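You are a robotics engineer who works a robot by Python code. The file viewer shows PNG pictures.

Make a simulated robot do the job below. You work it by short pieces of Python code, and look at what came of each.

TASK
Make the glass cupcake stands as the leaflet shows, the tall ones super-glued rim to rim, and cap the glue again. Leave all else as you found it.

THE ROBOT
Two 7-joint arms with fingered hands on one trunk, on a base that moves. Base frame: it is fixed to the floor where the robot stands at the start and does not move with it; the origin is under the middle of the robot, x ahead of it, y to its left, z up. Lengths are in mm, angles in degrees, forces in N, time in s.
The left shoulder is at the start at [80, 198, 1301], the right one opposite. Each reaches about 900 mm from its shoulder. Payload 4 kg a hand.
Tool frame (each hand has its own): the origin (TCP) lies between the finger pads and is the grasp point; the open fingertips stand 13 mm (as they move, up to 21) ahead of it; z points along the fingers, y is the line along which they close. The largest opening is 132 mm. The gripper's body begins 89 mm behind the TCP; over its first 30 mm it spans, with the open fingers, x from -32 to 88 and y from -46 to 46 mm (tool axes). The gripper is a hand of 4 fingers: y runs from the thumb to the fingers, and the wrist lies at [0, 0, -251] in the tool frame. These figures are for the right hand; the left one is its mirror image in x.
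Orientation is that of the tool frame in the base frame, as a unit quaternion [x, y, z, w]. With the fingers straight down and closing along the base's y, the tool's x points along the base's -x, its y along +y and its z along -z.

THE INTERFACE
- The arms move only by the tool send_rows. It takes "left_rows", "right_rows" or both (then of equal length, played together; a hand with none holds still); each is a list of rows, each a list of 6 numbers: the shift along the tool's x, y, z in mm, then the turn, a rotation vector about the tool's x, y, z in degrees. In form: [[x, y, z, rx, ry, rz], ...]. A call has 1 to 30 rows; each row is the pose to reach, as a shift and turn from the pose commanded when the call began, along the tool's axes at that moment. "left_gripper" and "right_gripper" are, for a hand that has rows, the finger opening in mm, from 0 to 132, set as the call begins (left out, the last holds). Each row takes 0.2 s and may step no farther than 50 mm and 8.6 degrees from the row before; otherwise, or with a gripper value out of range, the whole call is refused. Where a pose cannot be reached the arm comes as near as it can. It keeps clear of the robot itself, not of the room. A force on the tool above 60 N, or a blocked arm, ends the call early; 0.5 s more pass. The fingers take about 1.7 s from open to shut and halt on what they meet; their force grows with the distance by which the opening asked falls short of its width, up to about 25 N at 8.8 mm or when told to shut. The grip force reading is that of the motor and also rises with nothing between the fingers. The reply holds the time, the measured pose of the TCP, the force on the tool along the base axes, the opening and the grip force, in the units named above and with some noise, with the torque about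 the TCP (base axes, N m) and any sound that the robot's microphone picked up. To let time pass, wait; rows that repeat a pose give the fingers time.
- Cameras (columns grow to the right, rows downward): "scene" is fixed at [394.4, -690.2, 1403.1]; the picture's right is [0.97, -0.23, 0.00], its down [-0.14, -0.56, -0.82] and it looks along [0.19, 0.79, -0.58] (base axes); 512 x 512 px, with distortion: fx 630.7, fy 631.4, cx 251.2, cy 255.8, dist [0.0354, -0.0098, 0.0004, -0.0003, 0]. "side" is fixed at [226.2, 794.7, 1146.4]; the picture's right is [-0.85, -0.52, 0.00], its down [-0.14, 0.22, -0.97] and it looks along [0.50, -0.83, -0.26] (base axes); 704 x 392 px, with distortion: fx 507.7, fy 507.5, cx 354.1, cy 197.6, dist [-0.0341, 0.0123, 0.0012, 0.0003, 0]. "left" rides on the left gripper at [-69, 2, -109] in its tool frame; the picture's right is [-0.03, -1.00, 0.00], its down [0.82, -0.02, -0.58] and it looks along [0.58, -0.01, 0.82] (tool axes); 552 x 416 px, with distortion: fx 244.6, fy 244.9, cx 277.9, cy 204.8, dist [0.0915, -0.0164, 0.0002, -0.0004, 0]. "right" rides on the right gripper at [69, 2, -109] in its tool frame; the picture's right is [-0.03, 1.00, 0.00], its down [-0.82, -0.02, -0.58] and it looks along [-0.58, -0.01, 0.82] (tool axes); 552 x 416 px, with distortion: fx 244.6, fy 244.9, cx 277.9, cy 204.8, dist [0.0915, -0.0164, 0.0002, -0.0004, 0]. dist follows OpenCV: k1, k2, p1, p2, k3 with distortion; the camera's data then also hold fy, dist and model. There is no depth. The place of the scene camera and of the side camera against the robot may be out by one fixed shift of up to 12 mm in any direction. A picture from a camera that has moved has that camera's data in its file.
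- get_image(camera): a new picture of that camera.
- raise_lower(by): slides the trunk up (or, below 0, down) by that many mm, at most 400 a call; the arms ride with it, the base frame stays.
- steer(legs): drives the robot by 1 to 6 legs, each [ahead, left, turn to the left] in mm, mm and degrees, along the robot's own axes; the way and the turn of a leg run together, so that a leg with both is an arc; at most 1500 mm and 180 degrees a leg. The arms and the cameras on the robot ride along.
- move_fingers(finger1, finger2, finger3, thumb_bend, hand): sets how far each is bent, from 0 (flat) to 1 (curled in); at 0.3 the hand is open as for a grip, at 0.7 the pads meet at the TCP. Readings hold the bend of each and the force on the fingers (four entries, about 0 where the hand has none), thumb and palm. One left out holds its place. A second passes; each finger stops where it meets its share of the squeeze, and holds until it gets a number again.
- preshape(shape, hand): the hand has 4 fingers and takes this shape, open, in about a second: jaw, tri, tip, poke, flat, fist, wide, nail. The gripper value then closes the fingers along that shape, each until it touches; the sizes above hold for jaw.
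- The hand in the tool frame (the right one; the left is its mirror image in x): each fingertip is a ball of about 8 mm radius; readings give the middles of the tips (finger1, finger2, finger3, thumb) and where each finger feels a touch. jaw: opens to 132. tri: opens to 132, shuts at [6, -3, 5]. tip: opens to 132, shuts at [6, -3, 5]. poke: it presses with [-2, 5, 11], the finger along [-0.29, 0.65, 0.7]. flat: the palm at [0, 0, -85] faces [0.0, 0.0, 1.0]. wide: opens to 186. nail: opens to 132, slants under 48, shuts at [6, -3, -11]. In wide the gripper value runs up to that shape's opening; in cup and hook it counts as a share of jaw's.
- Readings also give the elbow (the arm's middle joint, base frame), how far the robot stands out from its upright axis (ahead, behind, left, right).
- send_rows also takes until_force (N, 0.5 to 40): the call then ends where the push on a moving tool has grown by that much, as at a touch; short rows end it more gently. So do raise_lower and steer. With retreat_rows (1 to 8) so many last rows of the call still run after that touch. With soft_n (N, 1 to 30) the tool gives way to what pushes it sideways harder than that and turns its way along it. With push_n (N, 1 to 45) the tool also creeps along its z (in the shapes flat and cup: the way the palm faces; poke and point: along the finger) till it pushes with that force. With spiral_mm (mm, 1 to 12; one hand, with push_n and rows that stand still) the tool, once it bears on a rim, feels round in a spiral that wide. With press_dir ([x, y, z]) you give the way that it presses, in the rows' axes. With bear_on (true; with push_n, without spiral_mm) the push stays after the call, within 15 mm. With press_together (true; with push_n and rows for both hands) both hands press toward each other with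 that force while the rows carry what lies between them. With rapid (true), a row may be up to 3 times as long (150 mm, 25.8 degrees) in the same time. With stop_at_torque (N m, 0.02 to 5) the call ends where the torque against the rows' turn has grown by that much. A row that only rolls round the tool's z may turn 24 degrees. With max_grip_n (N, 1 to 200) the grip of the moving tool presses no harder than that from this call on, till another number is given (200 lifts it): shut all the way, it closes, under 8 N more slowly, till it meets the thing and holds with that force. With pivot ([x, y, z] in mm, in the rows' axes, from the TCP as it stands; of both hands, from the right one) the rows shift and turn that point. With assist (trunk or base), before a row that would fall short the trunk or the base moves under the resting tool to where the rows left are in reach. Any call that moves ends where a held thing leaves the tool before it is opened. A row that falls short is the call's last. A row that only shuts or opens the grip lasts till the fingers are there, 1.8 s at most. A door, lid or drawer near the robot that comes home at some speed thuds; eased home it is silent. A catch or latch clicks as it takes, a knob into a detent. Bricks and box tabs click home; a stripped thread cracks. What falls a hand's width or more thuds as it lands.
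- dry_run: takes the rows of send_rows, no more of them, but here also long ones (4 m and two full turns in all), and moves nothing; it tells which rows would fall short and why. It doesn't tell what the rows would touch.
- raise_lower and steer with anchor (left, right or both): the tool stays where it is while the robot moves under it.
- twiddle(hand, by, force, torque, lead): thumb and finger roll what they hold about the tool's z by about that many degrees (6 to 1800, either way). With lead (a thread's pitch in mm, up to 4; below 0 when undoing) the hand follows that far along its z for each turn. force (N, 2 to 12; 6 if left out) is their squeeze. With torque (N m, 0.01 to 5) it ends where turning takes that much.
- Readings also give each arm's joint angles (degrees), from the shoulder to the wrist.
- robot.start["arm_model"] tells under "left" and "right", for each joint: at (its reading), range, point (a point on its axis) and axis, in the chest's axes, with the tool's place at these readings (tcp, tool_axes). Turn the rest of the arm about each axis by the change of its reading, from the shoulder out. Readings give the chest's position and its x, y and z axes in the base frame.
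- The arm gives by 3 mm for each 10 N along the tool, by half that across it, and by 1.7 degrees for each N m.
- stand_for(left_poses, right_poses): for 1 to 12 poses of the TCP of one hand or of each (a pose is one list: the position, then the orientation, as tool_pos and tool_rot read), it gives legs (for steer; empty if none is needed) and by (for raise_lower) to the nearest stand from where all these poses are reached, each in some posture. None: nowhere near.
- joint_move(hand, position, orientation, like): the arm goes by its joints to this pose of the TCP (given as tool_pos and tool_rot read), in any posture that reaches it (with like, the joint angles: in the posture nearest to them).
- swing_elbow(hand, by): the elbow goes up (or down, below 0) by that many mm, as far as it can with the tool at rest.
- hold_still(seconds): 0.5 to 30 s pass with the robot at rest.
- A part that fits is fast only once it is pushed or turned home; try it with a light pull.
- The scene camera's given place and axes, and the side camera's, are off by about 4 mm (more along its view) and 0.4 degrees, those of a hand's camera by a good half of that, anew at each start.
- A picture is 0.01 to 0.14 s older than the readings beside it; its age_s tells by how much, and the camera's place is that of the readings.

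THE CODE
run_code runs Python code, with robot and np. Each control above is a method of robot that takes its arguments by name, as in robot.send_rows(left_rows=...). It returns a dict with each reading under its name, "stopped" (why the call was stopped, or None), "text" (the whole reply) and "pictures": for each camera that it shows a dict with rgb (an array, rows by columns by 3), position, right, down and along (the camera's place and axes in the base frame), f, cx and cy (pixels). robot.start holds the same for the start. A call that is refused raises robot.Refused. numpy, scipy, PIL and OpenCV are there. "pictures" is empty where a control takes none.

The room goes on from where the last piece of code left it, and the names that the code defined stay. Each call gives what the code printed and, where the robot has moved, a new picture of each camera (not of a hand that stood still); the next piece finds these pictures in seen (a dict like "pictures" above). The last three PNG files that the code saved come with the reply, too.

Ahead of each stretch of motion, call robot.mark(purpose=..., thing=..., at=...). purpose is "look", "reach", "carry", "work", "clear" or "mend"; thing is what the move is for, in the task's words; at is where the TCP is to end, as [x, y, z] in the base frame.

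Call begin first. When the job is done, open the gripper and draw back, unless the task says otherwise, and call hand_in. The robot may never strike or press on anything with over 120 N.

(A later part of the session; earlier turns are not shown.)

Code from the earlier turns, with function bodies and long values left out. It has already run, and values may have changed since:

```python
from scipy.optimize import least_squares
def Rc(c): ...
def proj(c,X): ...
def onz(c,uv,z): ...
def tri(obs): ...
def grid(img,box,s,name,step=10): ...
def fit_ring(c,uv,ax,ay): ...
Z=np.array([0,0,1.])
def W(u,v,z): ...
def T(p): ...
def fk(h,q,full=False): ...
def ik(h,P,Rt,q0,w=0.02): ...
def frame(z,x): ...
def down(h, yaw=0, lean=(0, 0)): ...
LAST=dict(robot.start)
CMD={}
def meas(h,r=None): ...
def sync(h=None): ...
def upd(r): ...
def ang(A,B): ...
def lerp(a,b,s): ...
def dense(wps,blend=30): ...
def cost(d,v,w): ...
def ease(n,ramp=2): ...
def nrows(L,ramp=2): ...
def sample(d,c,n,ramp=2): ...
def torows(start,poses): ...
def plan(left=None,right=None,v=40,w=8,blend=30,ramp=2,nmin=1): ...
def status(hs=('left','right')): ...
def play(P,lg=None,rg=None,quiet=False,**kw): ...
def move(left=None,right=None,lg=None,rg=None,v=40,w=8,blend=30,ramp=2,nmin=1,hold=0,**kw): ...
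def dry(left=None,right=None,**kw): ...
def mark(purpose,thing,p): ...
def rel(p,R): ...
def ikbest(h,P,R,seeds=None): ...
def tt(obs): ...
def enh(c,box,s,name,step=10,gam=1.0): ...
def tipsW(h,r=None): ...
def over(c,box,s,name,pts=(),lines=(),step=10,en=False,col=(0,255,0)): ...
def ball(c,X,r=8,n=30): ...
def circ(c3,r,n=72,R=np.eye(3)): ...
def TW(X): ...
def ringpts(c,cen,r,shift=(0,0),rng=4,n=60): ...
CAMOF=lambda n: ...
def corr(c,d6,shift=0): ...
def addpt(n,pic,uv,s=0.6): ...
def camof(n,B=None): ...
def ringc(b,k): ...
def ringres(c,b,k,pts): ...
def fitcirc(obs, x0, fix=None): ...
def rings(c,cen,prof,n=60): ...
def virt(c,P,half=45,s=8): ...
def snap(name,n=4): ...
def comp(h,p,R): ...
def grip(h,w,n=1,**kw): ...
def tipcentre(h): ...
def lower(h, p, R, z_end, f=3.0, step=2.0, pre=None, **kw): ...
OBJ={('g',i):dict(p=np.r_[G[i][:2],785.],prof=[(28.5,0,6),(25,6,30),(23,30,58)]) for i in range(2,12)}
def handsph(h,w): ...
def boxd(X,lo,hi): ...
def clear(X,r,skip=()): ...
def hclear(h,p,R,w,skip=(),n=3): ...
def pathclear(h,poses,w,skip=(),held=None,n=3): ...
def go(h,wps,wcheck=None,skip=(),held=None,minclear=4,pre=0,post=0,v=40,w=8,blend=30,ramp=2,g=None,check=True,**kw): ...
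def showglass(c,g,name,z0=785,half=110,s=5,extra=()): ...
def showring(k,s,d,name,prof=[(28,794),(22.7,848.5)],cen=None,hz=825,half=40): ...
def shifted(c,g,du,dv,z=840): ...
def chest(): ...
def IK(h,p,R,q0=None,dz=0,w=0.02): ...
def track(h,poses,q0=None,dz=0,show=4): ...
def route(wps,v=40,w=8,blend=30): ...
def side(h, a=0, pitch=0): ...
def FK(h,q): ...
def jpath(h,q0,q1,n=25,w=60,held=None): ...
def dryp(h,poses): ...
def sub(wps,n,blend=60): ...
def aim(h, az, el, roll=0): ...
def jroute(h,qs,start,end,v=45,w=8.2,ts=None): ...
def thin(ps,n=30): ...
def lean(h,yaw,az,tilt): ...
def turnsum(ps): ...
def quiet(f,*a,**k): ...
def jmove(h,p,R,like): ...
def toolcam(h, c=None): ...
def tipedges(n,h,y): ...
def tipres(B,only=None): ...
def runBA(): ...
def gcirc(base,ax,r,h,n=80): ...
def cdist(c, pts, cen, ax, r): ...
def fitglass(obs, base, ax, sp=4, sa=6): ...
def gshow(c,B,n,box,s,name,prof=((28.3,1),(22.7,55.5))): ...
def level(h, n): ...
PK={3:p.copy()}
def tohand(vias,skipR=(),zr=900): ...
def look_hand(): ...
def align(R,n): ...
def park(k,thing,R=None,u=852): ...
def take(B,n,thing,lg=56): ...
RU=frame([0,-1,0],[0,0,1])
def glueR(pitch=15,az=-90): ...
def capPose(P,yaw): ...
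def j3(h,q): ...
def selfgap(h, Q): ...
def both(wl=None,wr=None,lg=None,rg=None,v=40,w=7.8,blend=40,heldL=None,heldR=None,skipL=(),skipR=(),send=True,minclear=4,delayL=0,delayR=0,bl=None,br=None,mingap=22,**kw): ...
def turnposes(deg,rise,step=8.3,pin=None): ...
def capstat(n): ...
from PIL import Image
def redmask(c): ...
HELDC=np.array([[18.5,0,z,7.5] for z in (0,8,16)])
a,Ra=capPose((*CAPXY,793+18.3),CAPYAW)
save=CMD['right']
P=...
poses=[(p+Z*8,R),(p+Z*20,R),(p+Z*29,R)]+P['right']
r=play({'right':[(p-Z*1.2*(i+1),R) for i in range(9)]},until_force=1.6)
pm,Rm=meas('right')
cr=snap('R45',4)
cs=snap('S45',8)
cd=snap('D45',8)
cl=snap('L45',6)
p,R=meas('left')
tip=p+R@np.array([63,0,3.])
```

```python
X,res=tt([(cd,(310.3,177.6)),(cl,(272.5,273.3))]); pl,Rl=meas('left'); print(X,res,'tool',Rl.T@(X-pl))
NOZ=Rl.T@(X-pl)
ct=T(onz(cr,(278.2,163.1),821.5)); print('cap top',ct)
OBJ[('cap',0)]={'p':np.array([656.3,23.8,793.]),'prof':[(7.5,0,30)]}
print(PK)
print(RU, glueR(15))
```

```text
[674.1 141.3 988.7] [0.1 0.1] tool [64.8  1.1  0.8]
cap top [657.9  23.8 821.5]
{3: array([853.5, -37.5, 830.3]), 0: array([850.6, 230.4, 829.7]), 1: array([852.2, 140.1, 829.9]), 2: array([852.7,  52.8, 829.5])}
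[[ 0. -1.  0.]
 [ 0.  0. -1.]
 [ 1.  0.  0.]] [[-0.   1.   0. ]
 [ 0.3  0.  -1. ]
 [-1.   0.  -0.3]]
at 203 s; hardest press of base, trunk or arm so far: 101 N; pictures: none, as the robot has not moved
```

```python
HELDG=np.array([[-12,0,3,16],[5,0,3,15],[20,0,3,15],[36,0,2,8],[50,1,1,4],[62,1,1,2.5]],float)
RGL=glueR(15); RIMZ=851.; RR=16.5
GC={3:np.array([759.7,-38.5]),2:np.array([760.9,51.5]),1:np.array([760.5,141.3]),0:np.array([760.1,231.4])}
def nozPose(P,R=None):
    R=RGL if R is None else R; return (np.array(P,float)-R@NOZ,R)
def rimpt(k,a,dz,r=None):
    r=RR if r is None else r; return np.array([GC[k][0]+r*np.cos(np.radians(a)),GC[k][1]+r*np.sin(np.radians(a)),RIMZ+dz])
def path(h,wp,v=40,w=7.8,blend=40,start=None,ramp=2):
    d=dense([start or CMD[h]]+list(wp),blend); c=cost(d,v,w); return sample(d,c,nrows(c[-1]),ramp)
def check(P,wd=None,heldL=None,heldR=None,skipL=(),skipR=(),minclear=4,mingap=22):
    wd={**{h:LAST[h+'_width'] for h in('left','right')},**(wd or {})}
    n=max(len(v) for v in P.values())
    for h in P: P[h]=P[h]+[P[h][-1]]*(n-len(P[h]))
    ok=True
    for h in P:
        cl=pathclear(h,P[h],wd[h],skipL if h=='left' else skipR,heldL if h=='left' else heldR); Q=quiet(track,h,P[h]); sg=selfgap(h,Q)
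        print(h,n,'rows',cl,'column gap',round(sg.min()),'end q',np.round(Q[-1])); ok&=cl[0][0]>=minclear and sg.min()>=mingap
    dm=[]
    for i in range(n):
        X=[]
        for h,hd in(('left',heldL),('right',heldR)):
            p,R=P[h][i] if h in P else CMD[h]; S=handsph(h,wd[h]); S=S if hd is None else np.vstack([S,hd]); X.append((p+S[:,:3]@R.T,S[:,3]))
        dm.append((np.linalg.norm(X[0][0][:,None]-X[1][0][None],axis=2)-X[0][1][:,None]-X[1][1][None]).min())
    print('hand to hand min',np.round(min(dm)),'at row',int(np.argmin(dm)),'end',np.round(dm[-1]))
    idx=np.unique(np.linspace(0,n-1,min(n,30)).round().astype(int))
    txt=robot.dry_run(**{h+'_rows':torows(CMD[h],[P[h][i] for i in idx]) for h in P})['text']; txt=[l for l in txt.split('\n') if 'fingertips' not in l]; print(txt)
    return ok and 'every row' in txt[0], min(dm)
p,R=CMD['right']
HOV=lambda k:(np.array([PK[k][0]-5,PK[k][1]-5,975.]),down('right'))
PR=path('right',[(p+Z*75,R),(np.array([760,-20,915.]),down('right')),HOV(3)],blend=35)
Rmid=frame([0,-np.cos(np.radians(7)),-np.sin(np.radians(7))],[1,0,0])
end=nozPose(rimpt(3,-90,10))
PL=path('left',[(np.array([695,120,945.]),Rmid),(end[0]+[-8,25,22],lerp((end[0],Rmid),end,0.75)[1]),end],blend=40,w=8.2)
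P={'left':PL,'right':PR}
print(check(P,heldL=HELDG))
for (q,Rq),(q2,_) in zip(P['left'],P['right']): print(np.round(q),np.round(q+Rq@NOZ),np.round(Rq[:,0],2),np.round(q2))
```

```text
left 25 rows [(10.2, ('g', 1)), (29.8, ('g', 4)), (31.2, ('g', 2))] column gap 31 end q [-34.  -5.  48.  29. 102. -64.   5.]
right 25 rows [(8.4, ('cap', 0)), (20.4, 'table'), (28.8, ('g', 7))] column gap 26 end q [   6.   -6.   55.   64.   62. -150.  -33.]
hand to hand min 15.0 at row 22 end 17.0
['left hand would fall short: row 25 (row 25: joint 7 at its end (1 is at the shoulder); short by 4.0 mm and 193.0 degrees; another posture of the arm reaches the last pose; with assist the robot looks for a place from which the rows are in reach)']
(False, np.float64(15.236271114841905))
[676. 143. 925.] [677. 141. 990.] [ 0.1 -0.   1. ] [675.  21. 827.]
[677. 141. 926.] [684. 140. 991.] [ 0.1 -0.   1. ] [675.  21. 853.]
[678. 139. 928.] [695. 137. 991.] [ 0.3 -0.   1. ] [687.  15. 888.]
[680. 137. 930.] [705. 135. 990.] [ 0.4 -0.   0.9] [719.  -0. 903.]
[682. 135. 932.] [715. 133. 988.] [ 0.5 -0.   0.8] [753. -16. 914.]
[684. 133. 933.] [724. 131. 984.] [ 0.6 -0.   0.8] [785. -26. 932.]
[685. 131. 935.] [732. 128. 980.] [ 0.7 -0.   0.7] [817. -34. 954.]
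[687. 129. 937.] [739. 127. 975.] [ 0.8 -0.   0.6] [838. -40. 968.]
[689. 127. 939.] [746. 125. 970.] [ 0.9 -0.   0.5] [849. -43. 975.]
[691. 125. 941.] [751. 123. 963.] [ 0.9 -0.   0.3] [849. -43. 975.]
[692. 123. 942.] [756. 121. 957.] [ 1.  -0.   0.2] [849. -43. 975.]
[695. 117. 944.] [760. 116. 949.] [ 1.  -0.   0.1] [849. -43. 975.]
[699. 107. 945.] [764. 107. 941.] [ 1.   0.  -0.1] [849. -43. 975.]
[705.  91. 945.] [768.  93. 933.] [ 1.   0.  -0.2] [849. -43. 975.]
[711.  72. 945.] [773.  75. 925.] [ 0.9  0.1 -0.3] [849. -43. 975.]
[718.  53. 945.] [776.  58. 917.] [ 0.9  0.1 -0.5] [849. -43. 975.]
[724.  33. 945.] [778.  40. 910.] [ 0.8  0.1 -0.6] [849. -43. 975.]
[730.  14. 946.] [779.  23. 903.] [ 0.7  0.1 -0.7] [849. -43. 975.]
[737.  -5. 946.] [779.   5. 897.] [ 0.6  0.2 -0.8] [849. -43. 975.]
[743. -24. 945.] [778. -12. 892.] [ 0.5  0.2 -0.8] [849. -43. 975.]
[749. -40. 943.] [775. -27. 886.] [ 0.4  0.2 -0.9] [849. -43. 975.]
[753. -53. 939.] [771. -39. 878.] [ 0.3  0.2 -0.9] [849. -43. 975.]
[756. -62. 931.] [766. -47. 869.] [ 0.1  0.2 -1. ] [849. -43. 975.]
[758. -68. 926.] [762. -52. 864.] [ 0.1  0.3 -1. ] [849. -43. 975.]
[759. -71. 924.] [760. -55. 861.] [ 0.   0.3 -1. ] [849. -43. 975.]
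at 203 s; hardest press of base, trunk or arm so far: 101 N; pictures: scene, side
```

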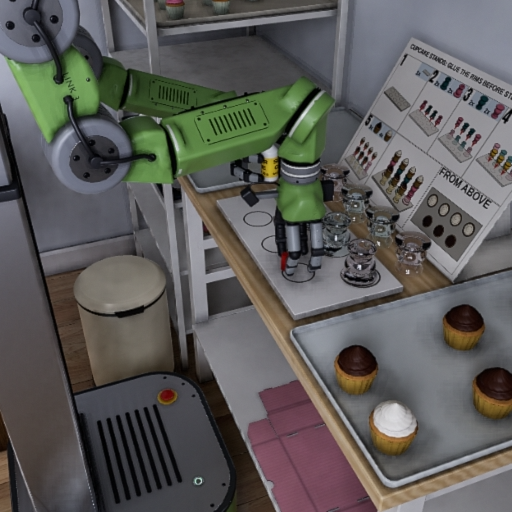

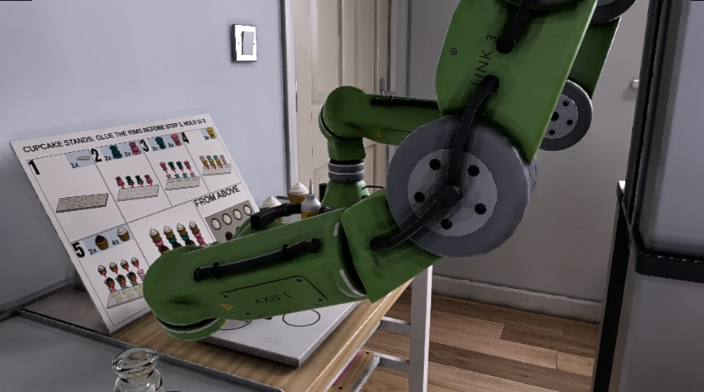

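```python
_torows0=torows
def torows(c,poses):
    rows=np.array(_torows0(c,poses),float); prev=np.zeros(3)
    for r in rows:
        a=np.linalg.norm(r[3:])
        if a>90:
            alt=r[3:]*(1-360/a)
            if np.linalg.norm(alt-prev)<np.linalg.norm(r[3:]-prev): r[3:]=alt
        prev=r[3:].copy()
    return [[float(round(x,3)) for x in r] for r in rows]
RGL=glueR(15,-68)
p,R=CMD['right']
HOV=lambda k:(np.array([PK[k][0],PK[k][1]-12,975.]),down('right'))
PR=path('right',[(p+Z*75,R),(np.array([765,-10,912.]),down('right')),HOV(3)],blend=35)
zz=glueR(7,-80)[:,2]; Rmid=frame(zz,np.cross(zz,[0,0,1])*(-1 if np.cross(zz,[0,0,1])[0]<0 else 1))
end=nozPose(rimpt(3,-68,10))
PL=path('left',[(np.array([695,120,945.]),Rmid),(end[0]+[-14,25,20],lerp((end[0],Rmid),end,0.78)[1]),end],blend=40,w=8.2)
P={'left':PL,'right':PR}
ok,dm=check(P,heldL=HELDG); print(ok)
for (q,Rq),(q2,_) in zip(P['left'],P['right']): print(np.round(q),np.round(q+Rq@NOZ),np.round(Rq[:,0],2),np.round(q2))
rows=np.array(torows(CMD['left'],P['left'])); print(np.round(np.linalg.norm(np.diff(rows[:,3:],axis=0),axis=1),1))
sv=dict(CMD); CMD['left']=end; CMD['right']=HOV(3)
for a in range(0,360,45):
    X=[]
    for h,(pp,RRr),w,hd in(('left',nozPose(rimpt(3,a,2)),27,HELDG),('right',HOV(3),132,None)):
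        S=handsph(h,w); S=S if hd is None else np.vstack([S,hd]); X.append((pp+S[:,:3]@RRr.T,S[:,3]))
    print(a,np.round((np.linalg.norm(X[0][0][:,None]-X[1][0][None],axis=2)-X[0][1][:,None]-X[1][1][None]).min()),end='; ')
CMD.update(sv)
```

```text
left 25 rows [(10.2, ('g', 1)), (29.4, ('g', 4)), (30.2, ('g', 2))] column gap 30 end q [-43. -21.  60.  32. 103. -29.  -6.]
right 25 rows [(8.4, ('cap', 0)), (20.7, 'table'), (28.8, ('g', 7))] column gap 28 end q [   7.   -4.   54.   64.   62. -150.  -35.]
hand to hand min 22.0 at row 24 end 22.0
['every row is in reach']
True
[676. 143. 925.] [677. 142. 990.] [ 0.1 -0.   1. ] [675.  21. 827.]
[677. 141. 926.] [685. 141. 991.] [0.1 0.  1. ] [675.  21. 854.]
[679. 139. 928.] [695. 139. 991.] [0.3 0.  1. ] [689.  16. 889.]
[680. 137. 930.] [705. 138. 990.] [0.4 0.  0.9] [724.   4. 902.]
[682. 135. 932.] [715. 136. 988.] [0.5 0.  0.8] [760.  -9. 913.]
[684. 133. 934.] [724. 135. 984.] [0.6 0.1 0.8] [793. -22. 932.]
[686. 131. 935.] [732. 134. 980.] [0.7 0.1 0.7] [823. -36. 953.]
[687. 129. 937.] [740. 133. 975.] [0.8 0.1 0.6] [843. -45. 968.]
[689. 127. 939.] [746. 133. 969.] [0.9 0.1 0.5] [854. -50. 975.]
[691. 125. 941.] [751. 132. 963.] [0.9 0.1 0.3] [854. -50. 975.]
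[693. 123. 942.] [755. 131. 956.] [1.  0.1 0.2] [854. -50. 975.]
[696. 117. 944.] [759. 127. 948.] [1.  0.2 0.1] [854. -50. 975.]
[700. 106. 945.] [764. 118. 940.] [ 1.   0.2 -0.1] [854. -50. 975.]
[706.  91. 945.] [768. 105. 932.] [ 0.9  0.2 -0.2] [854. -50. 975.]
[713.  73. 945.] [772.  89. 923.] [ 0.9  0.3 -0.3] [854. -50. 975.]
[720.  54. 945.] [775.  72. 915.] [ 0.8  0.3 -0.5] [854. -50. 975.]
[727.  36. 944.] [777.  55. 908.] [ 0.8  0.3 -0.6] [854. -50. 975.]
[733.  18. 944.] [777.  38. 901.] [ 0.7  0.3 -0.7] [854. -50. 975.]
[740.   0. 944.] [777.  20. 895.] [ 0.6  0.3 -0.8] [854. -50. 975.]
[747. -18. 944.] [776.   2. 890.] [ 0.4  0.3 -0.8] [854. -50. 975.]
[754. -34. 942.] [775. -15. 884.] [ 0.3  0.3 -0.9] [854. -50. 975.]
[760. -49. 939.] [772. -30. 878.] [ 0.2  0.3 -0.9] [854. -50. 975.]
[765. -59. 932.] [769. -42. 869.] [ 0.   0.3 -1. ] [854. -50. 975.]
[769. -66. 926.] [767. -50. 864.] [-0.1  0.2 -1. ] [854. -50. 975.]
[771. -69. 924.] [766. -54. 861.] [-0.1  0.2 -1. ] [854. -50. 975.]
[5.3 8.  8.  8.  8.  8.  8.  8.  8.  8.  8.  8.  8.  8.1 8.1 8.1 8.1 8.1 8.1 8.1 8.1 8.1 5.4 2.7]
0 26.0; 45 24.0; 90 32.0; 135 43.0; 180 51.0; 225 52.0; 270 47.0; 315 37.0;
at 203 s; hardest press of base, trunk or arm so far: 101 N; pictures: scene, side
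```

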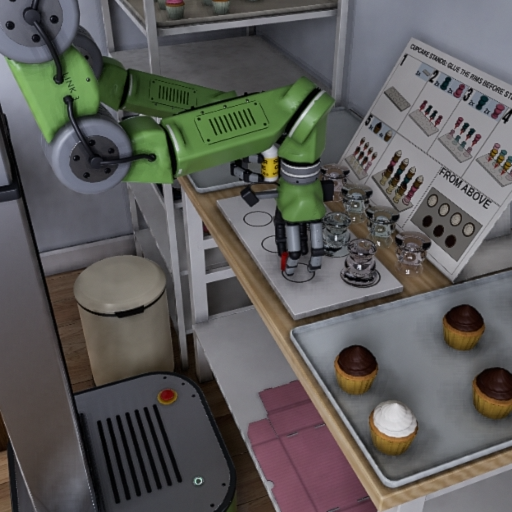

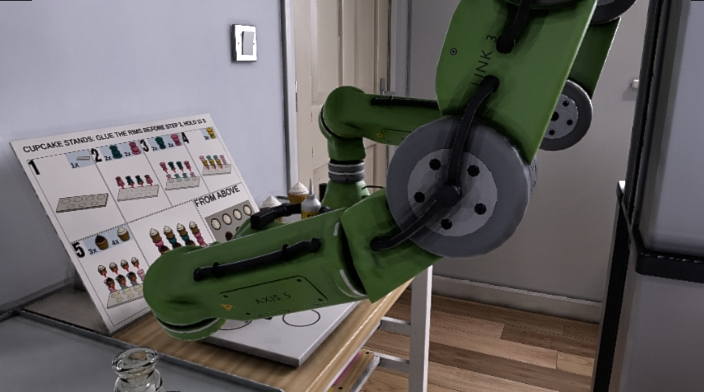

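```python
assert ok
mark('carry','glue',end[0])
r=play(P,max_grip_n=3.5); print([l for l in r['text'].split('\n') if 'leant' in l or 'heard' in l])
cl=snap('L46',4); cr=snap('R46',3)
pl,Rl=meas('left'); tip=pl+Rl@NOZ; print('tip',tip)
circ=lambda k,r,z=RIMZ:TW([rimpt(k,a,z-RIMZ,r) for a in range(0,360,6)])
over(cl,(220,220,340,350),8,'a.png',en=0.8,lines=[proj(cl,circ(3,21)),proj(cl,circ(3,12))],pts=proj(cl,TW([tip,[tip[0],tip[1],RIMZ]])))
over(cl,(220,220,340,350),8,'b.png',en=0.8)
```

```text
t 208.2 stopped: None []
  left pos [768.8 -70.  922.1] err [-2.  -0.9 -1.7] rot err 0.20 F [-0.3  0.5 -1.3] w 26.0 gf 3.6 ff [1.9, 2.3, 1.9, 0.1, 2.3, 0.0] 
     q [-43.1, -20.2, 56.5, 35.2, 101.7, -28.1, -4.7] elbow [ 473.7  344.4 1116.8]
  right pos [853.2 -48.5 974. ] err [-0.3  1.  -1. ] rot err 0.12 F [ 0.4 -0.1 -0.2] w 32.8 gf 0.0 ff [0.1, 0.0, 0.0, 0.1, 0.0, 0.0] 
     q [6.3, -4.3, 52.2, 65.9, 61.7, -150.0, -34.1] elbow [ 556.8  -17.4 1136.6]
[]
tip [763.7 -54.8 859.3]
at 208 s; hardest press of base, trunk or arm so far: 101 N; pictures: scene, right, left, side, a.png, b.png
```

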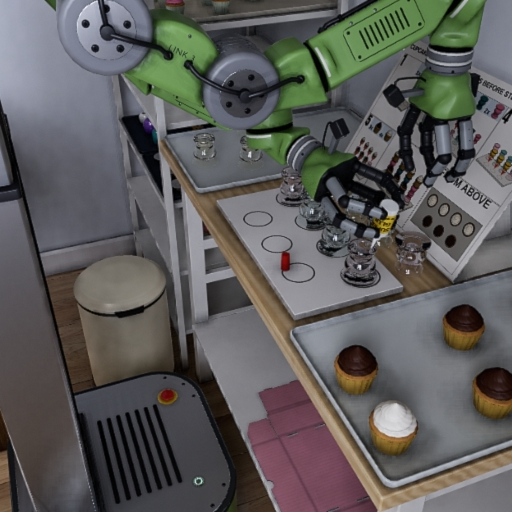

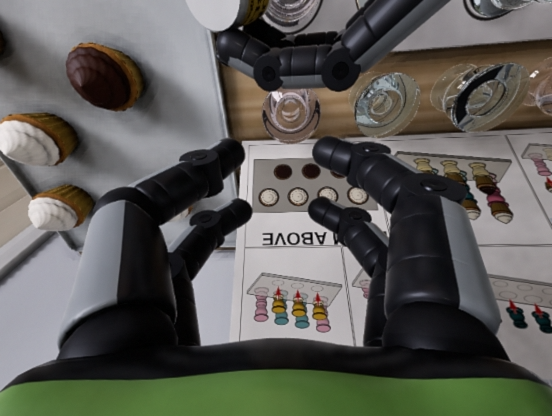

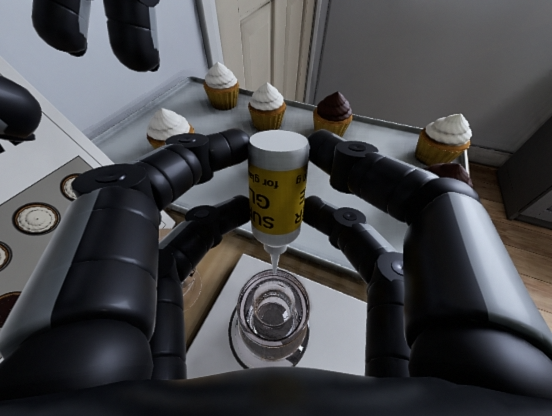

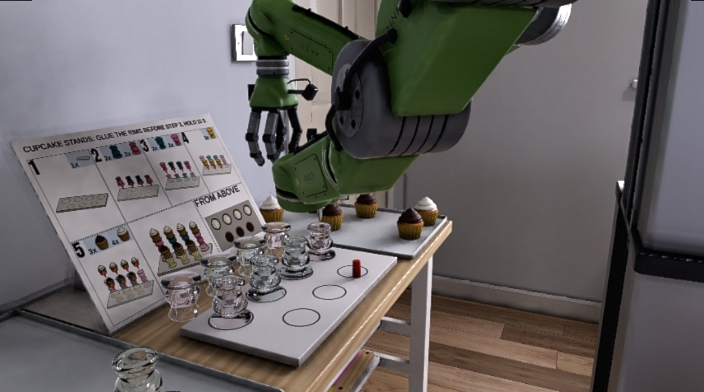

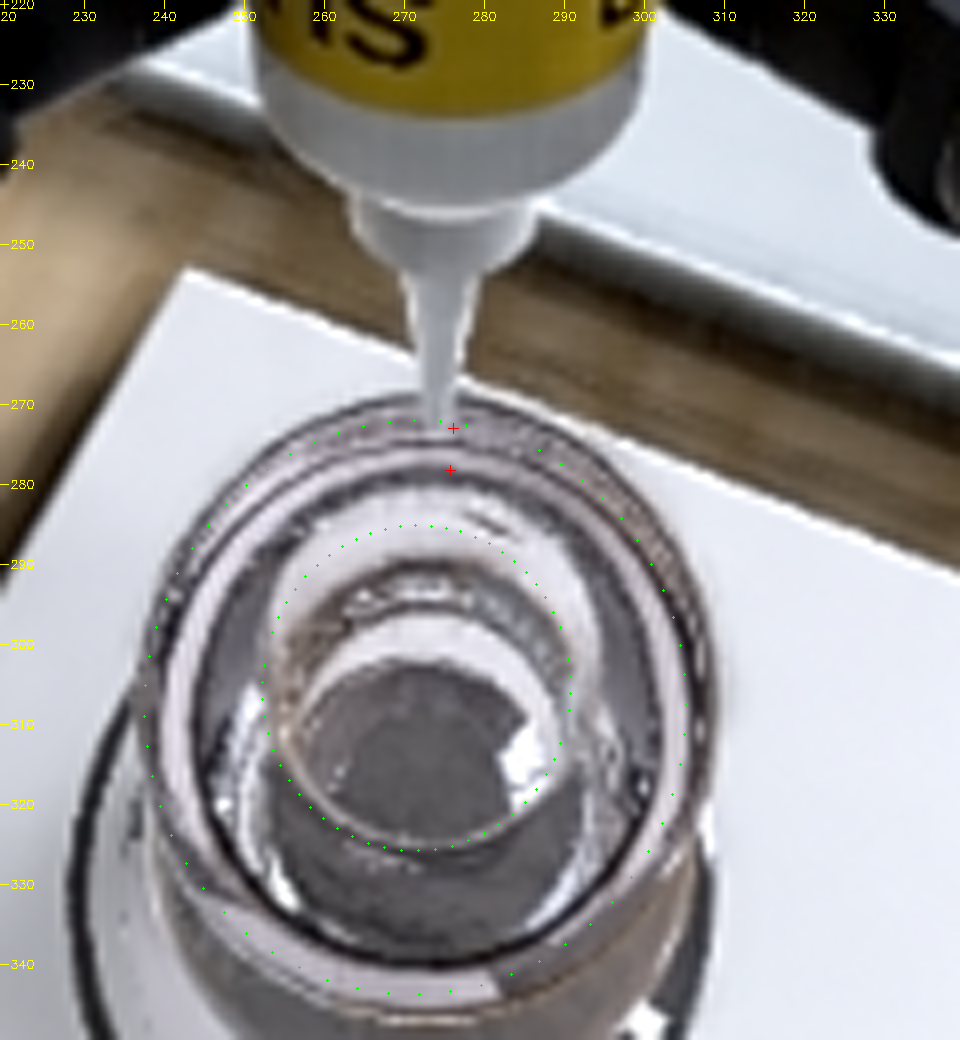

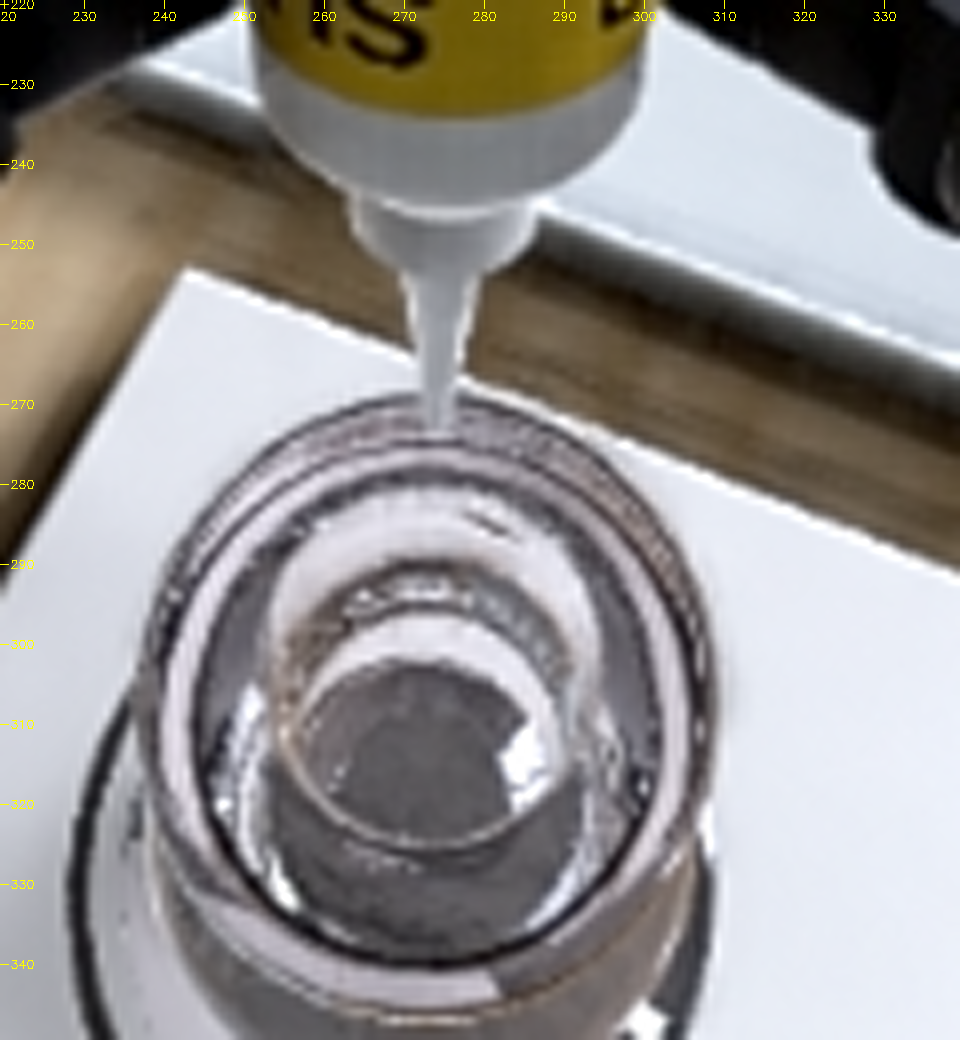

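```python
cr=camof('R46'); cd=snap('D46',6); cs=snap('S46',6)
over(cr,(240,60,552,150),4,'a.png',en=0.9,step=20)
over(cd,(160,210,350,330),7,'b.png',en=0.9)
over(camof('R45'),(180,230,552,360),4,'c.png',en=0.9,step=20)
```

```text
at 208 s; hardest press of base, trunk or arm so far: 101 N; pictures: a.png, b.png, c.png
```

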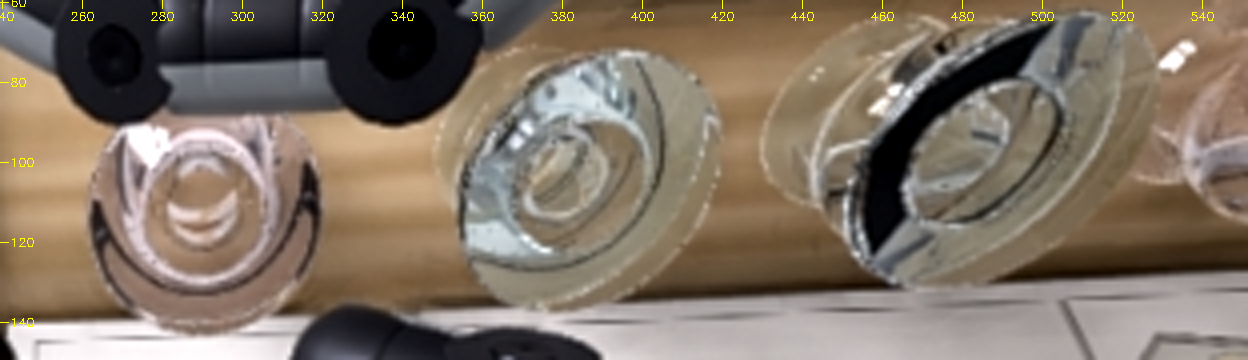

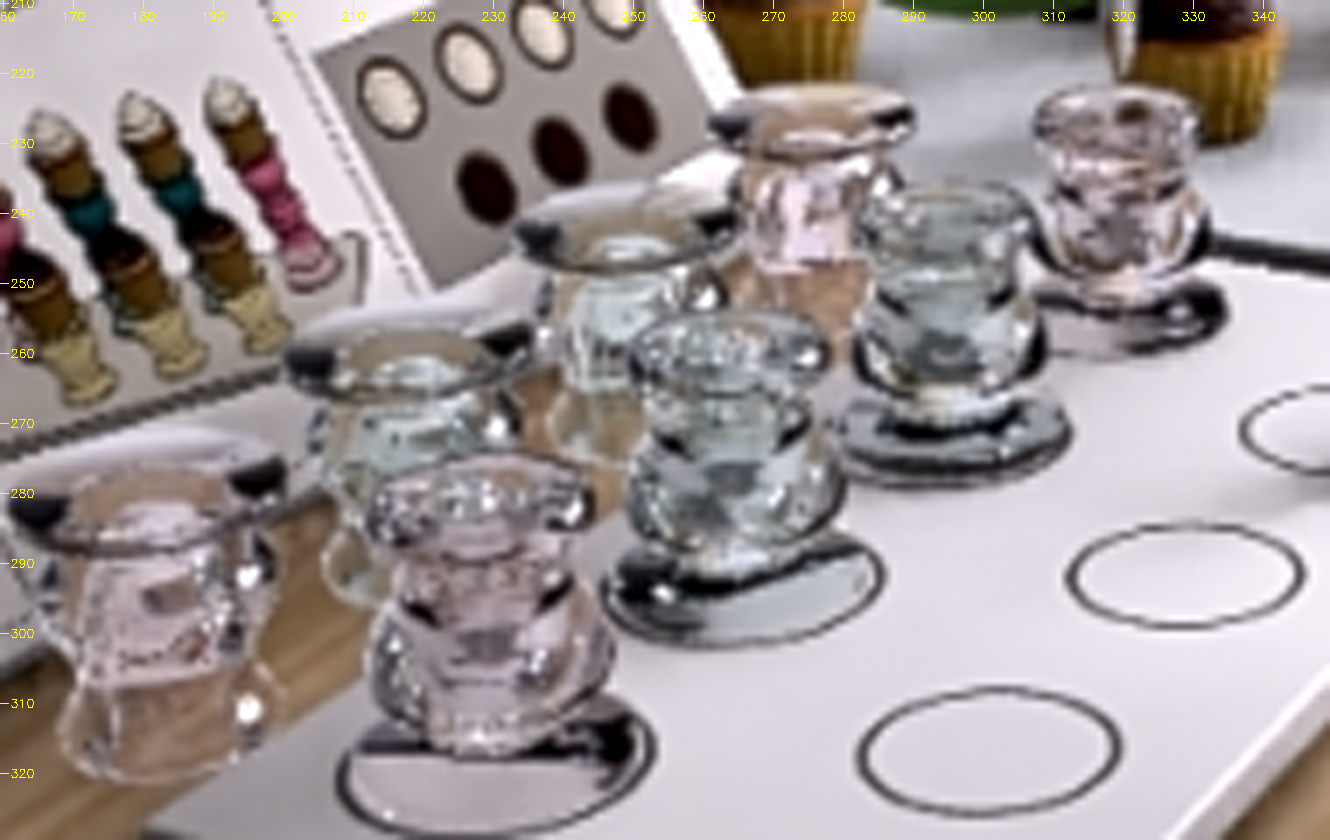

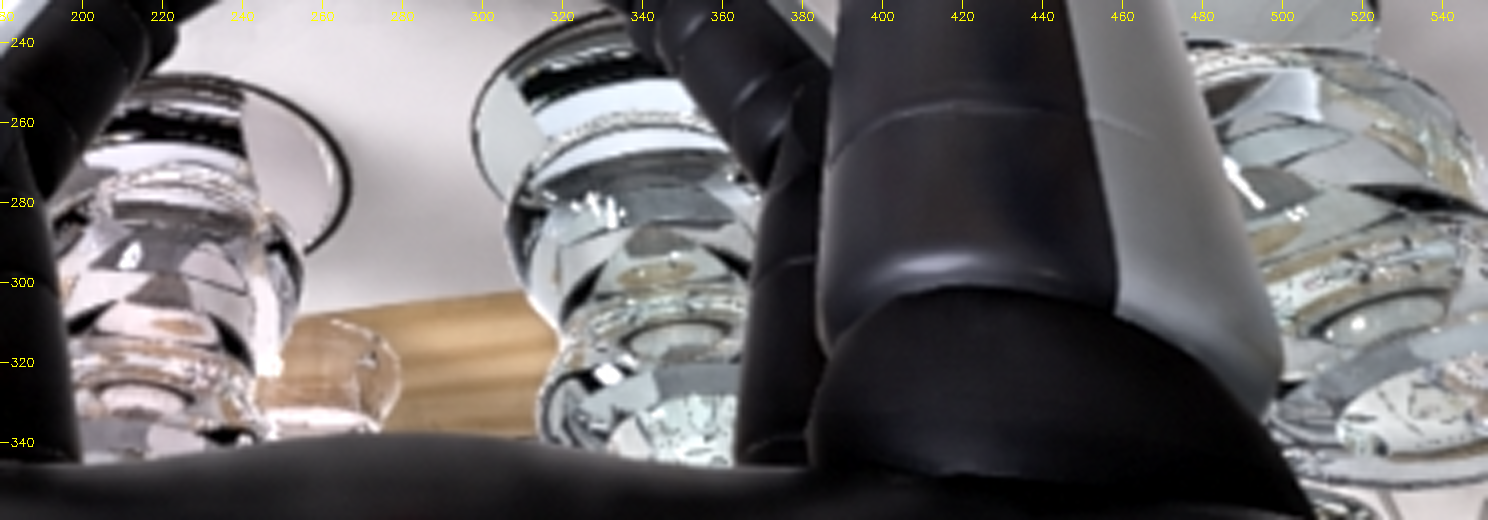

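```python
p,R=CMD['left']
mark('work','glue on the rim',p-Z*8)
dz=[3,5]+list(5+0.6*np.arange(1,13))
r=play({'left':[(p-Z*d,R) for d in dz]},until_force=1.2)
print([l for l in r['text'].split('\n') if 'leant' in l or 'heard' in l or 'stopped' in l])
cl=snap('L47',4)
pl,Rl=meas('left'); tip=pl+Rl@NOZ; print('tip',tip, 'cmd was',p)
Image.fromarray(np.hstack([over(camof('L46'),(230,240,320,350),7,None,en=0.8),over(cl,(230,240,320,350),7,None,en=0.8)])).save('a.png')
```

```text
t 209.4 stopped: stopped in row 4 (left hand): the force on the tool changed by as much as was asked; the commanded pose now lies on the row's line, as far along as the tool got []
  left pos [771.1 -71.  917.2] err [0. 0. 0.] rot err 0.00 F [ 0.4 -0.5  1.6] w 26.0 gf 3.7 ff [1.8, 2.0, 1.8, 0.0, 2.1, 0.0] 
     q [-43.2, -18.8, 54.6, 35.4, 102.8, -28.1, -5.9] elbow [ 473.2  339.8 1116.8]
["stopped in row 4 (left hand): the force on the tool changed by as much as was asked; the commanded pose now lies on the row's line, as far along as the tool got"]
tip [766.1 -55.8 854.4] cmd was [770.8 -69.1 923.8]
at 209 s; hardest press of base, trunk or arm so far: 101 N; pictures: scene, left, side, a.png
```

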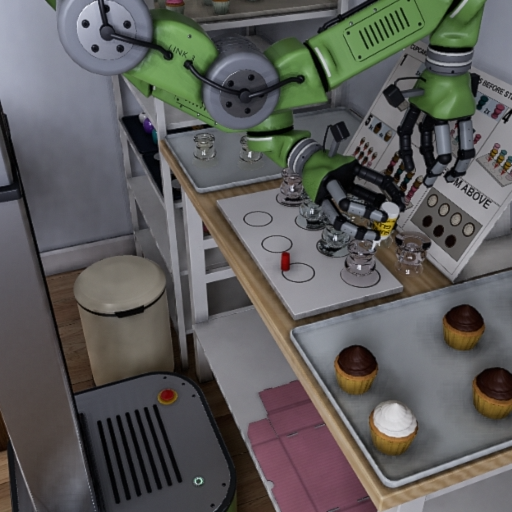

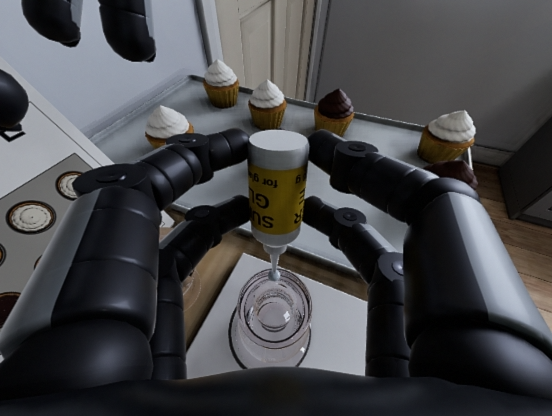

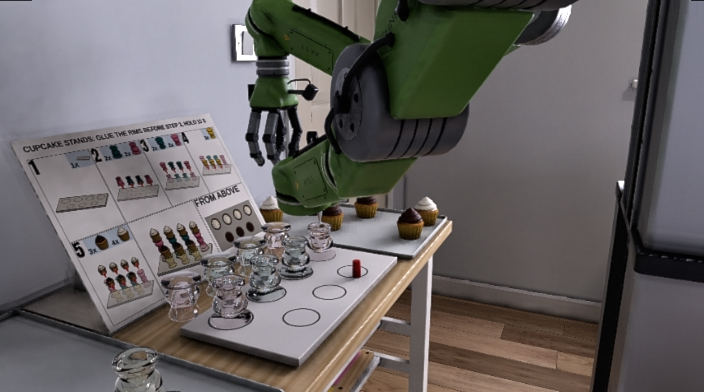

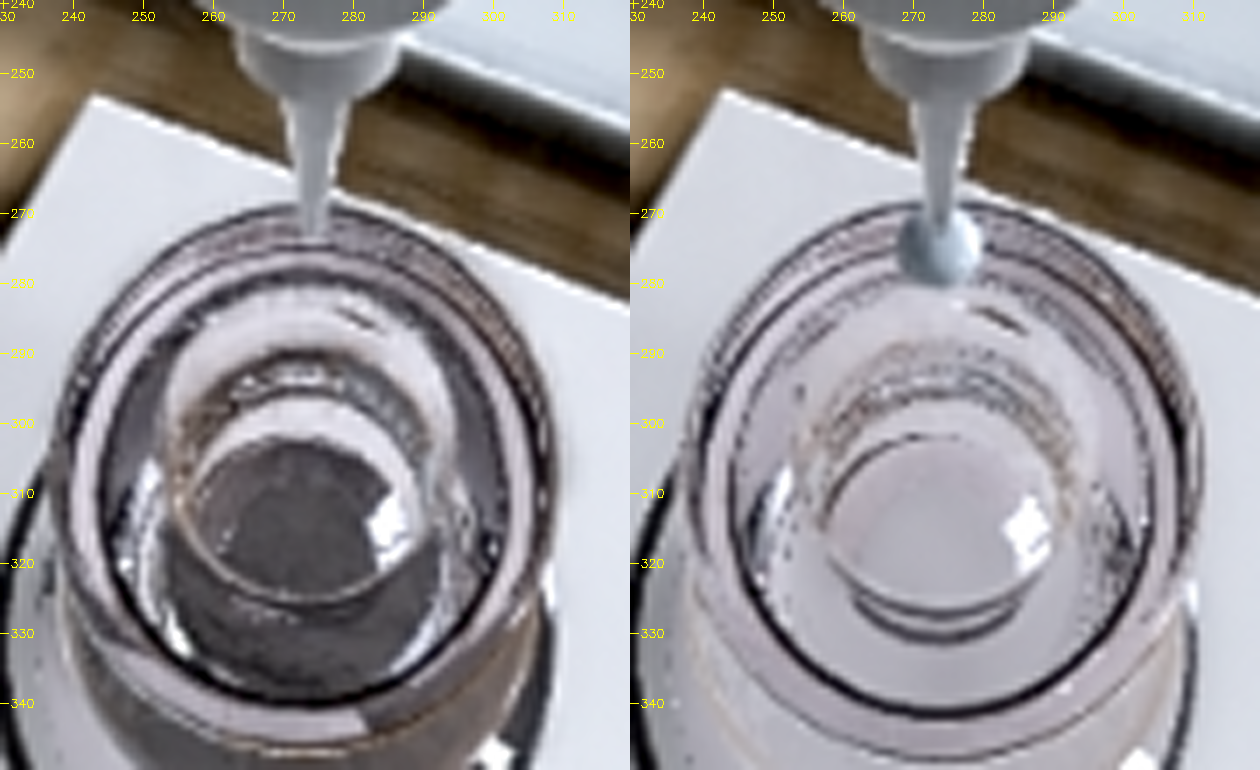

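```python
c=camof('L47')
def lipfit(c,guess,z=848.,r0=22.7,span=4.0):
    # darkest-to-bright outer edge of the lip along radial lines
    g=c['f32'].mean(2); from scipy.ndimage import map_coordinates
    pts=[]
    for a in np.radians(np.arange(0,360,6)):
        rs=np.arange(r0-span,r0+span,0.1); X=np.c_[guess[0]+rs*np.cos(a),guess[1]+rs*np.sin(a),np.full(len(rs),z)]
        uv=proj(c,TW(X)); val=map_coordinates(g,[uv[:,1],uv[:,0]],order=3); d=np.gradient(val)
        i=np.argmax(d*(1+0.03*(rs-r0))); pts.append((X[i,0],X[i,1],d[i]))
    pts=np.array(pts)
    s=least_squares(lambda x:np.hypot(pts[:,0]-x[0],pts[:,1]-x[1])-x[2],[guess[0],guess[1],r0],loss='cauchy',f_scale=0.3)
    return s.x,pts
for z in (848,851):
    E=T(onz(c,[(237.3,306),(311.6,308),(274,268.2),(274.5,348.3)],z)) if False else np.array([T(x) for x in onz(c,[(237.3,306),(311.6,308),(274,268.2),(274.5,348.3)],z)])
    s=least_squares(lambda x:np.hypot(E[:,0]-x[0],E[:,1]-x[1])-x[2],[760,-38,22.7]).x
    d=T(onz(c,(273.6,274.8),z+3.5)); print(z,s,'drop',d,'rel',d[:2]-s[:2],np.linalg.norm(d[:2]-s[:2]))
print(lipfit(c,(760,-38.5))[0])
cl=snap('L48',2); print(LAST['t'])
Image.fromarray(np.hstack([over(c,(255,255,295,295),12,None,en=0.8),over(cl,(255,255,295,295),12,None,en=0.8)])).save('a.png')
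```

```text
848 [760.  -41.5  23.1] drop [767.3 -56.9 851.5] rel [  7.3 -15.4] 17.060776071123954
851 [759.7 -40.6  22.7] drop [766.8 -55.7 854.5] rel [  7.1 -15.1] 16.70710618956355
[760.4 -40.3  22.5]
209.4
at 209 s; hardest press of base, trunk or arm so far: 101 N; pictures: a.png
```

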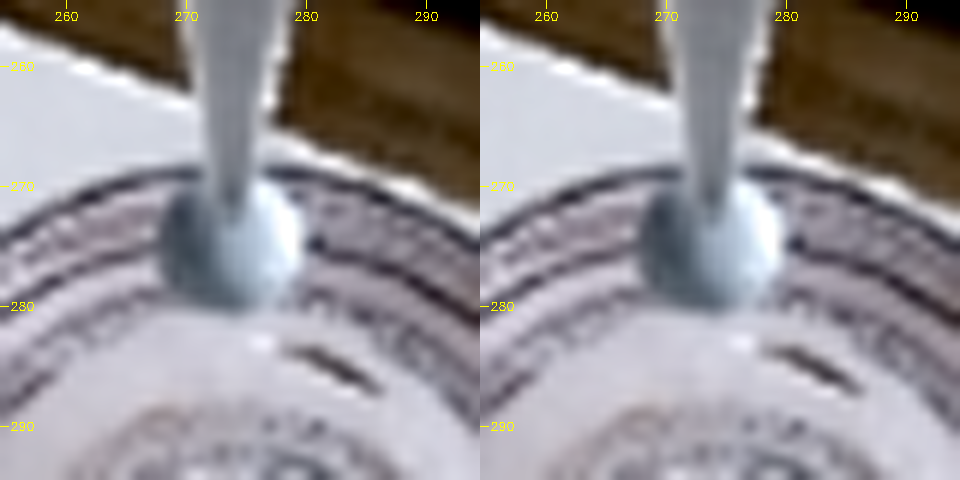

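```python
def touchdown(n=9,step=0.7,f=1.3):
    p,R=CMD['left']
    r=play({'left':[(p-Z*step*(i+1),R) for i in range(n)]},until_force=f,quiet=True)
    pl,Rl=meas('left'); print('  dab t',r['t'],'stop' ,(r['stopped'] or 'NONE')[:18],'tip',np.round(pl+Rl@NOZ,1),'F',T(r['left_contact_force']),[l for l in r['text'].split('\n') if 'heard' in l])
    return r
def hop(d,up=2.5):
    p,R=CMD['left']; d=np.r_[d,0.]
    return play({'left':[(p+Z*5+d*0.08,R),(p+Z*7+d*0.55,R),(p+Z*4.5+d*0.95,R),(p+Z*up+d,R)]},quiet=True)
rel=lambda a,r=17.:r*np.array([np.cos(np.radians(a)),np.sin(np.radians(a))])
cur=np.array([7.2,-15.2]); ims=[]
for a in (25,115,205):
    hop(rel(a)-cur); cur=rel(a); touchdown()
    c=snap('L49_%d'%a,1); uv=proj(c,W(760,-40,851))[0].astype(int)
    ims.append(over(c,(uv[0]-48,uv[1]-52,uv[0]+48,uv[1]+48),5,None,en=0.8))
Image.fromarray(np.hstack(ims)).save('a.png'); status(('left',))
```

```text
dab t 212.7 stop stopped in row 7 ( tip [775.8 -33.7 854.4] F [0.3 0.5 0.6] []
  dab t 215.8 stop stopped in row 7 ( tip [752.3 -24.7 855.9] F [-0.2 -0.3  0.3] []
  dab t 218.9 stop stopped in row 7 ( tip [743.4 -47.4 853.8] F [ 0.8 -0.8  0.5] []
t 218.9 stopped: stopped in row 7 (left hand): the force on the tool changed by as much as was asked; the commanded pose now lies on the row's line, as far along as the tool got []
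  left pos [748.5 -62.6 916.6] err [0. 0. 0.] rot err 0.00 F [ 0.8 -0.8  0.5] w 26.6 gf 3.6 ff [2.3, 1.9, 1.9, 0.1, 2.2, 0.0] 
     q [-44.6, -24.2, 55.8, 40.1, 101.7, -26.4, -5.1] elbow [ 458.3  356.9 1113.6]
at 219 s; hardest press of base, trunk or arm so far: 101 N; pictures: scene, left, side, a.png
```

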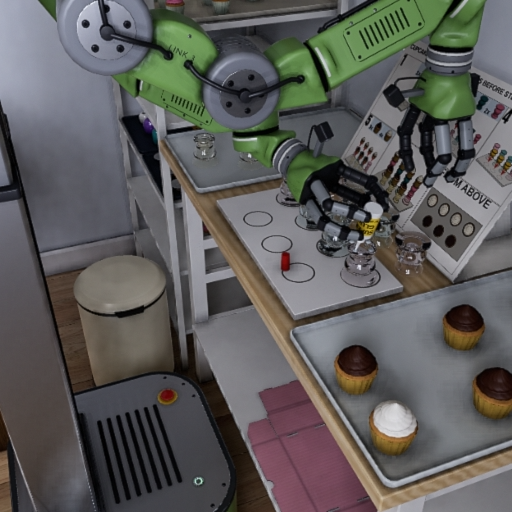

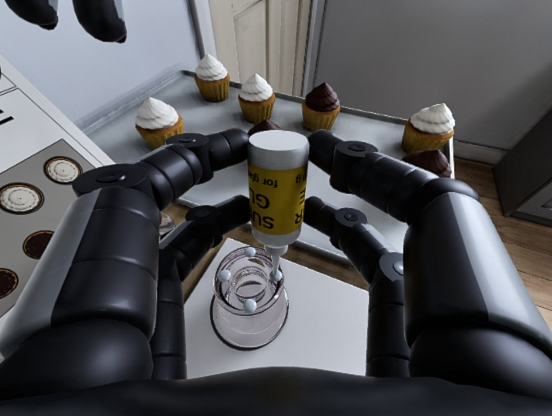

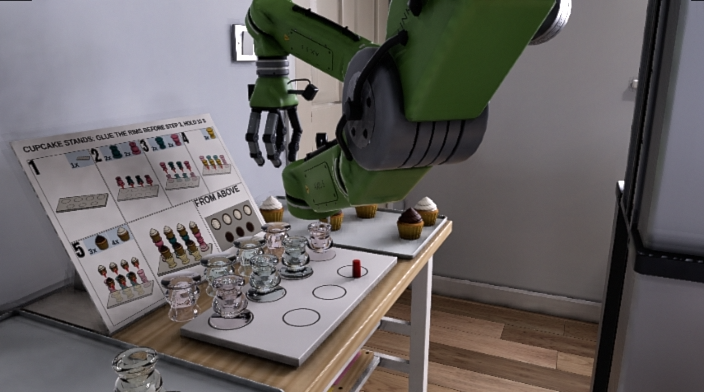

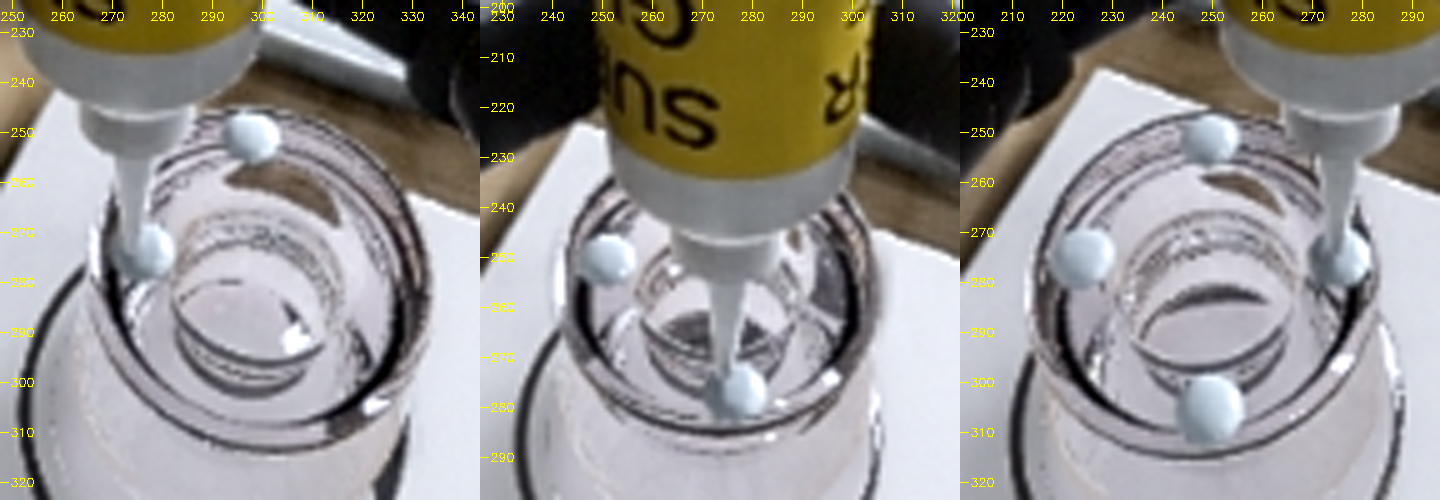

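```python
c=camof('R46')
E=np.array([T(x) for x in onz(c,[(261.6,113),(319.3,112),(290,143.2),(269,133.3),(312,132.5)],840.5)])
s=least_squares(lambda x:np.hypot(E[:,0]-x[0],E[:,1]-x[1])-x[2],[853,-38,28]).x; print('parked 3 from right camera',s,PK[3])
WAIT=lambda k:nozPose(np.array([766.,GC[k][1]+90*2-16,875.]))
def plan_pick(k,xy,wait):
    p,R=CMD['left']
    PL=path('left',[(p+Z*22+[0,8,0],R),wait],blend=18,v=38)
    tgt=(np.array([xy[0],xy[1],830.]),down('right'))
    pr,Rr_=CMD['right']; tgt=comp('right',*tgt)
    PR=[CMD['right']]*3+path('right',[(tgt[0]+Z*70,tgt[1]),tgt],blend=25,v=32)
    P={'left':PL,'right':PR}
    ok,dm=check(P,wd={'right':61},heldL=HELDG,skipL=[('g',1),('g',7),('g',6),('g',8)][3-k:4-k],skipR=[('p',k)]); return P,ok,dm,tgt
P,ok,dm,tgt=plan_pick(3,(854.3,-37.7),WAIT(3)); print(ok,dm)
for (q,Rq),(q2,_) in zip(P['left'],P['right']): print(np.round(q),np.round(q+Rq@NOZ),np.round(q2))
```

```text
parked 3 from right camera [855.8 -37.9  27.9] [853.5 -37.5 830.3]
left 10 rows [(24.2, ('g', 6)), (24.5, ('g', 7)), (59.6, ('g', 8))] column gap 53 end q [-13. -44.  69.  48. 101. -62.   5.]
right 10 rows [(9.4, ('p', 2)), (31.6, 'table'), (34.5, 'leaflet')] column gap 97 end q [   5.    3.   27.   65.   39. -116.  -56.]
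hand to hand min 40.0 at row 1 end 98.0
['every row is in reach']
True 39.85137097747429
[748. -58. 928.] [743. -43. 865.] [854. -50. 975.]
[751. -38. 939.] [746. -22. 876.] [854. -50. 975.]
[756.  -1. 938.] [751.  15. 876.] [854. -50. 975.]
[761.  36. 938.] [756.  52. 875.] [854. -48. 965.]
[766.  73. 938.] [761.  89. 875.] [854. -45. 946.]
[769.  98. 938.] [764. 113. 875.] [854. -41. 918.]
[771. 110. 938.] [766. 126. 875.] [855. -39. 889.]
[771. 110. 938.] [766. 126. 875.] [855. -39. 860.]
[771. 110. 938.] [766. 126. 875.] [855. -39. 841.]
[771. 110. 938.] [766. 126. 875.] [855. -39. 831.]
at 219 s; hardest press of base, trunk or arm so far: 101 N; pictures: scene, side
```

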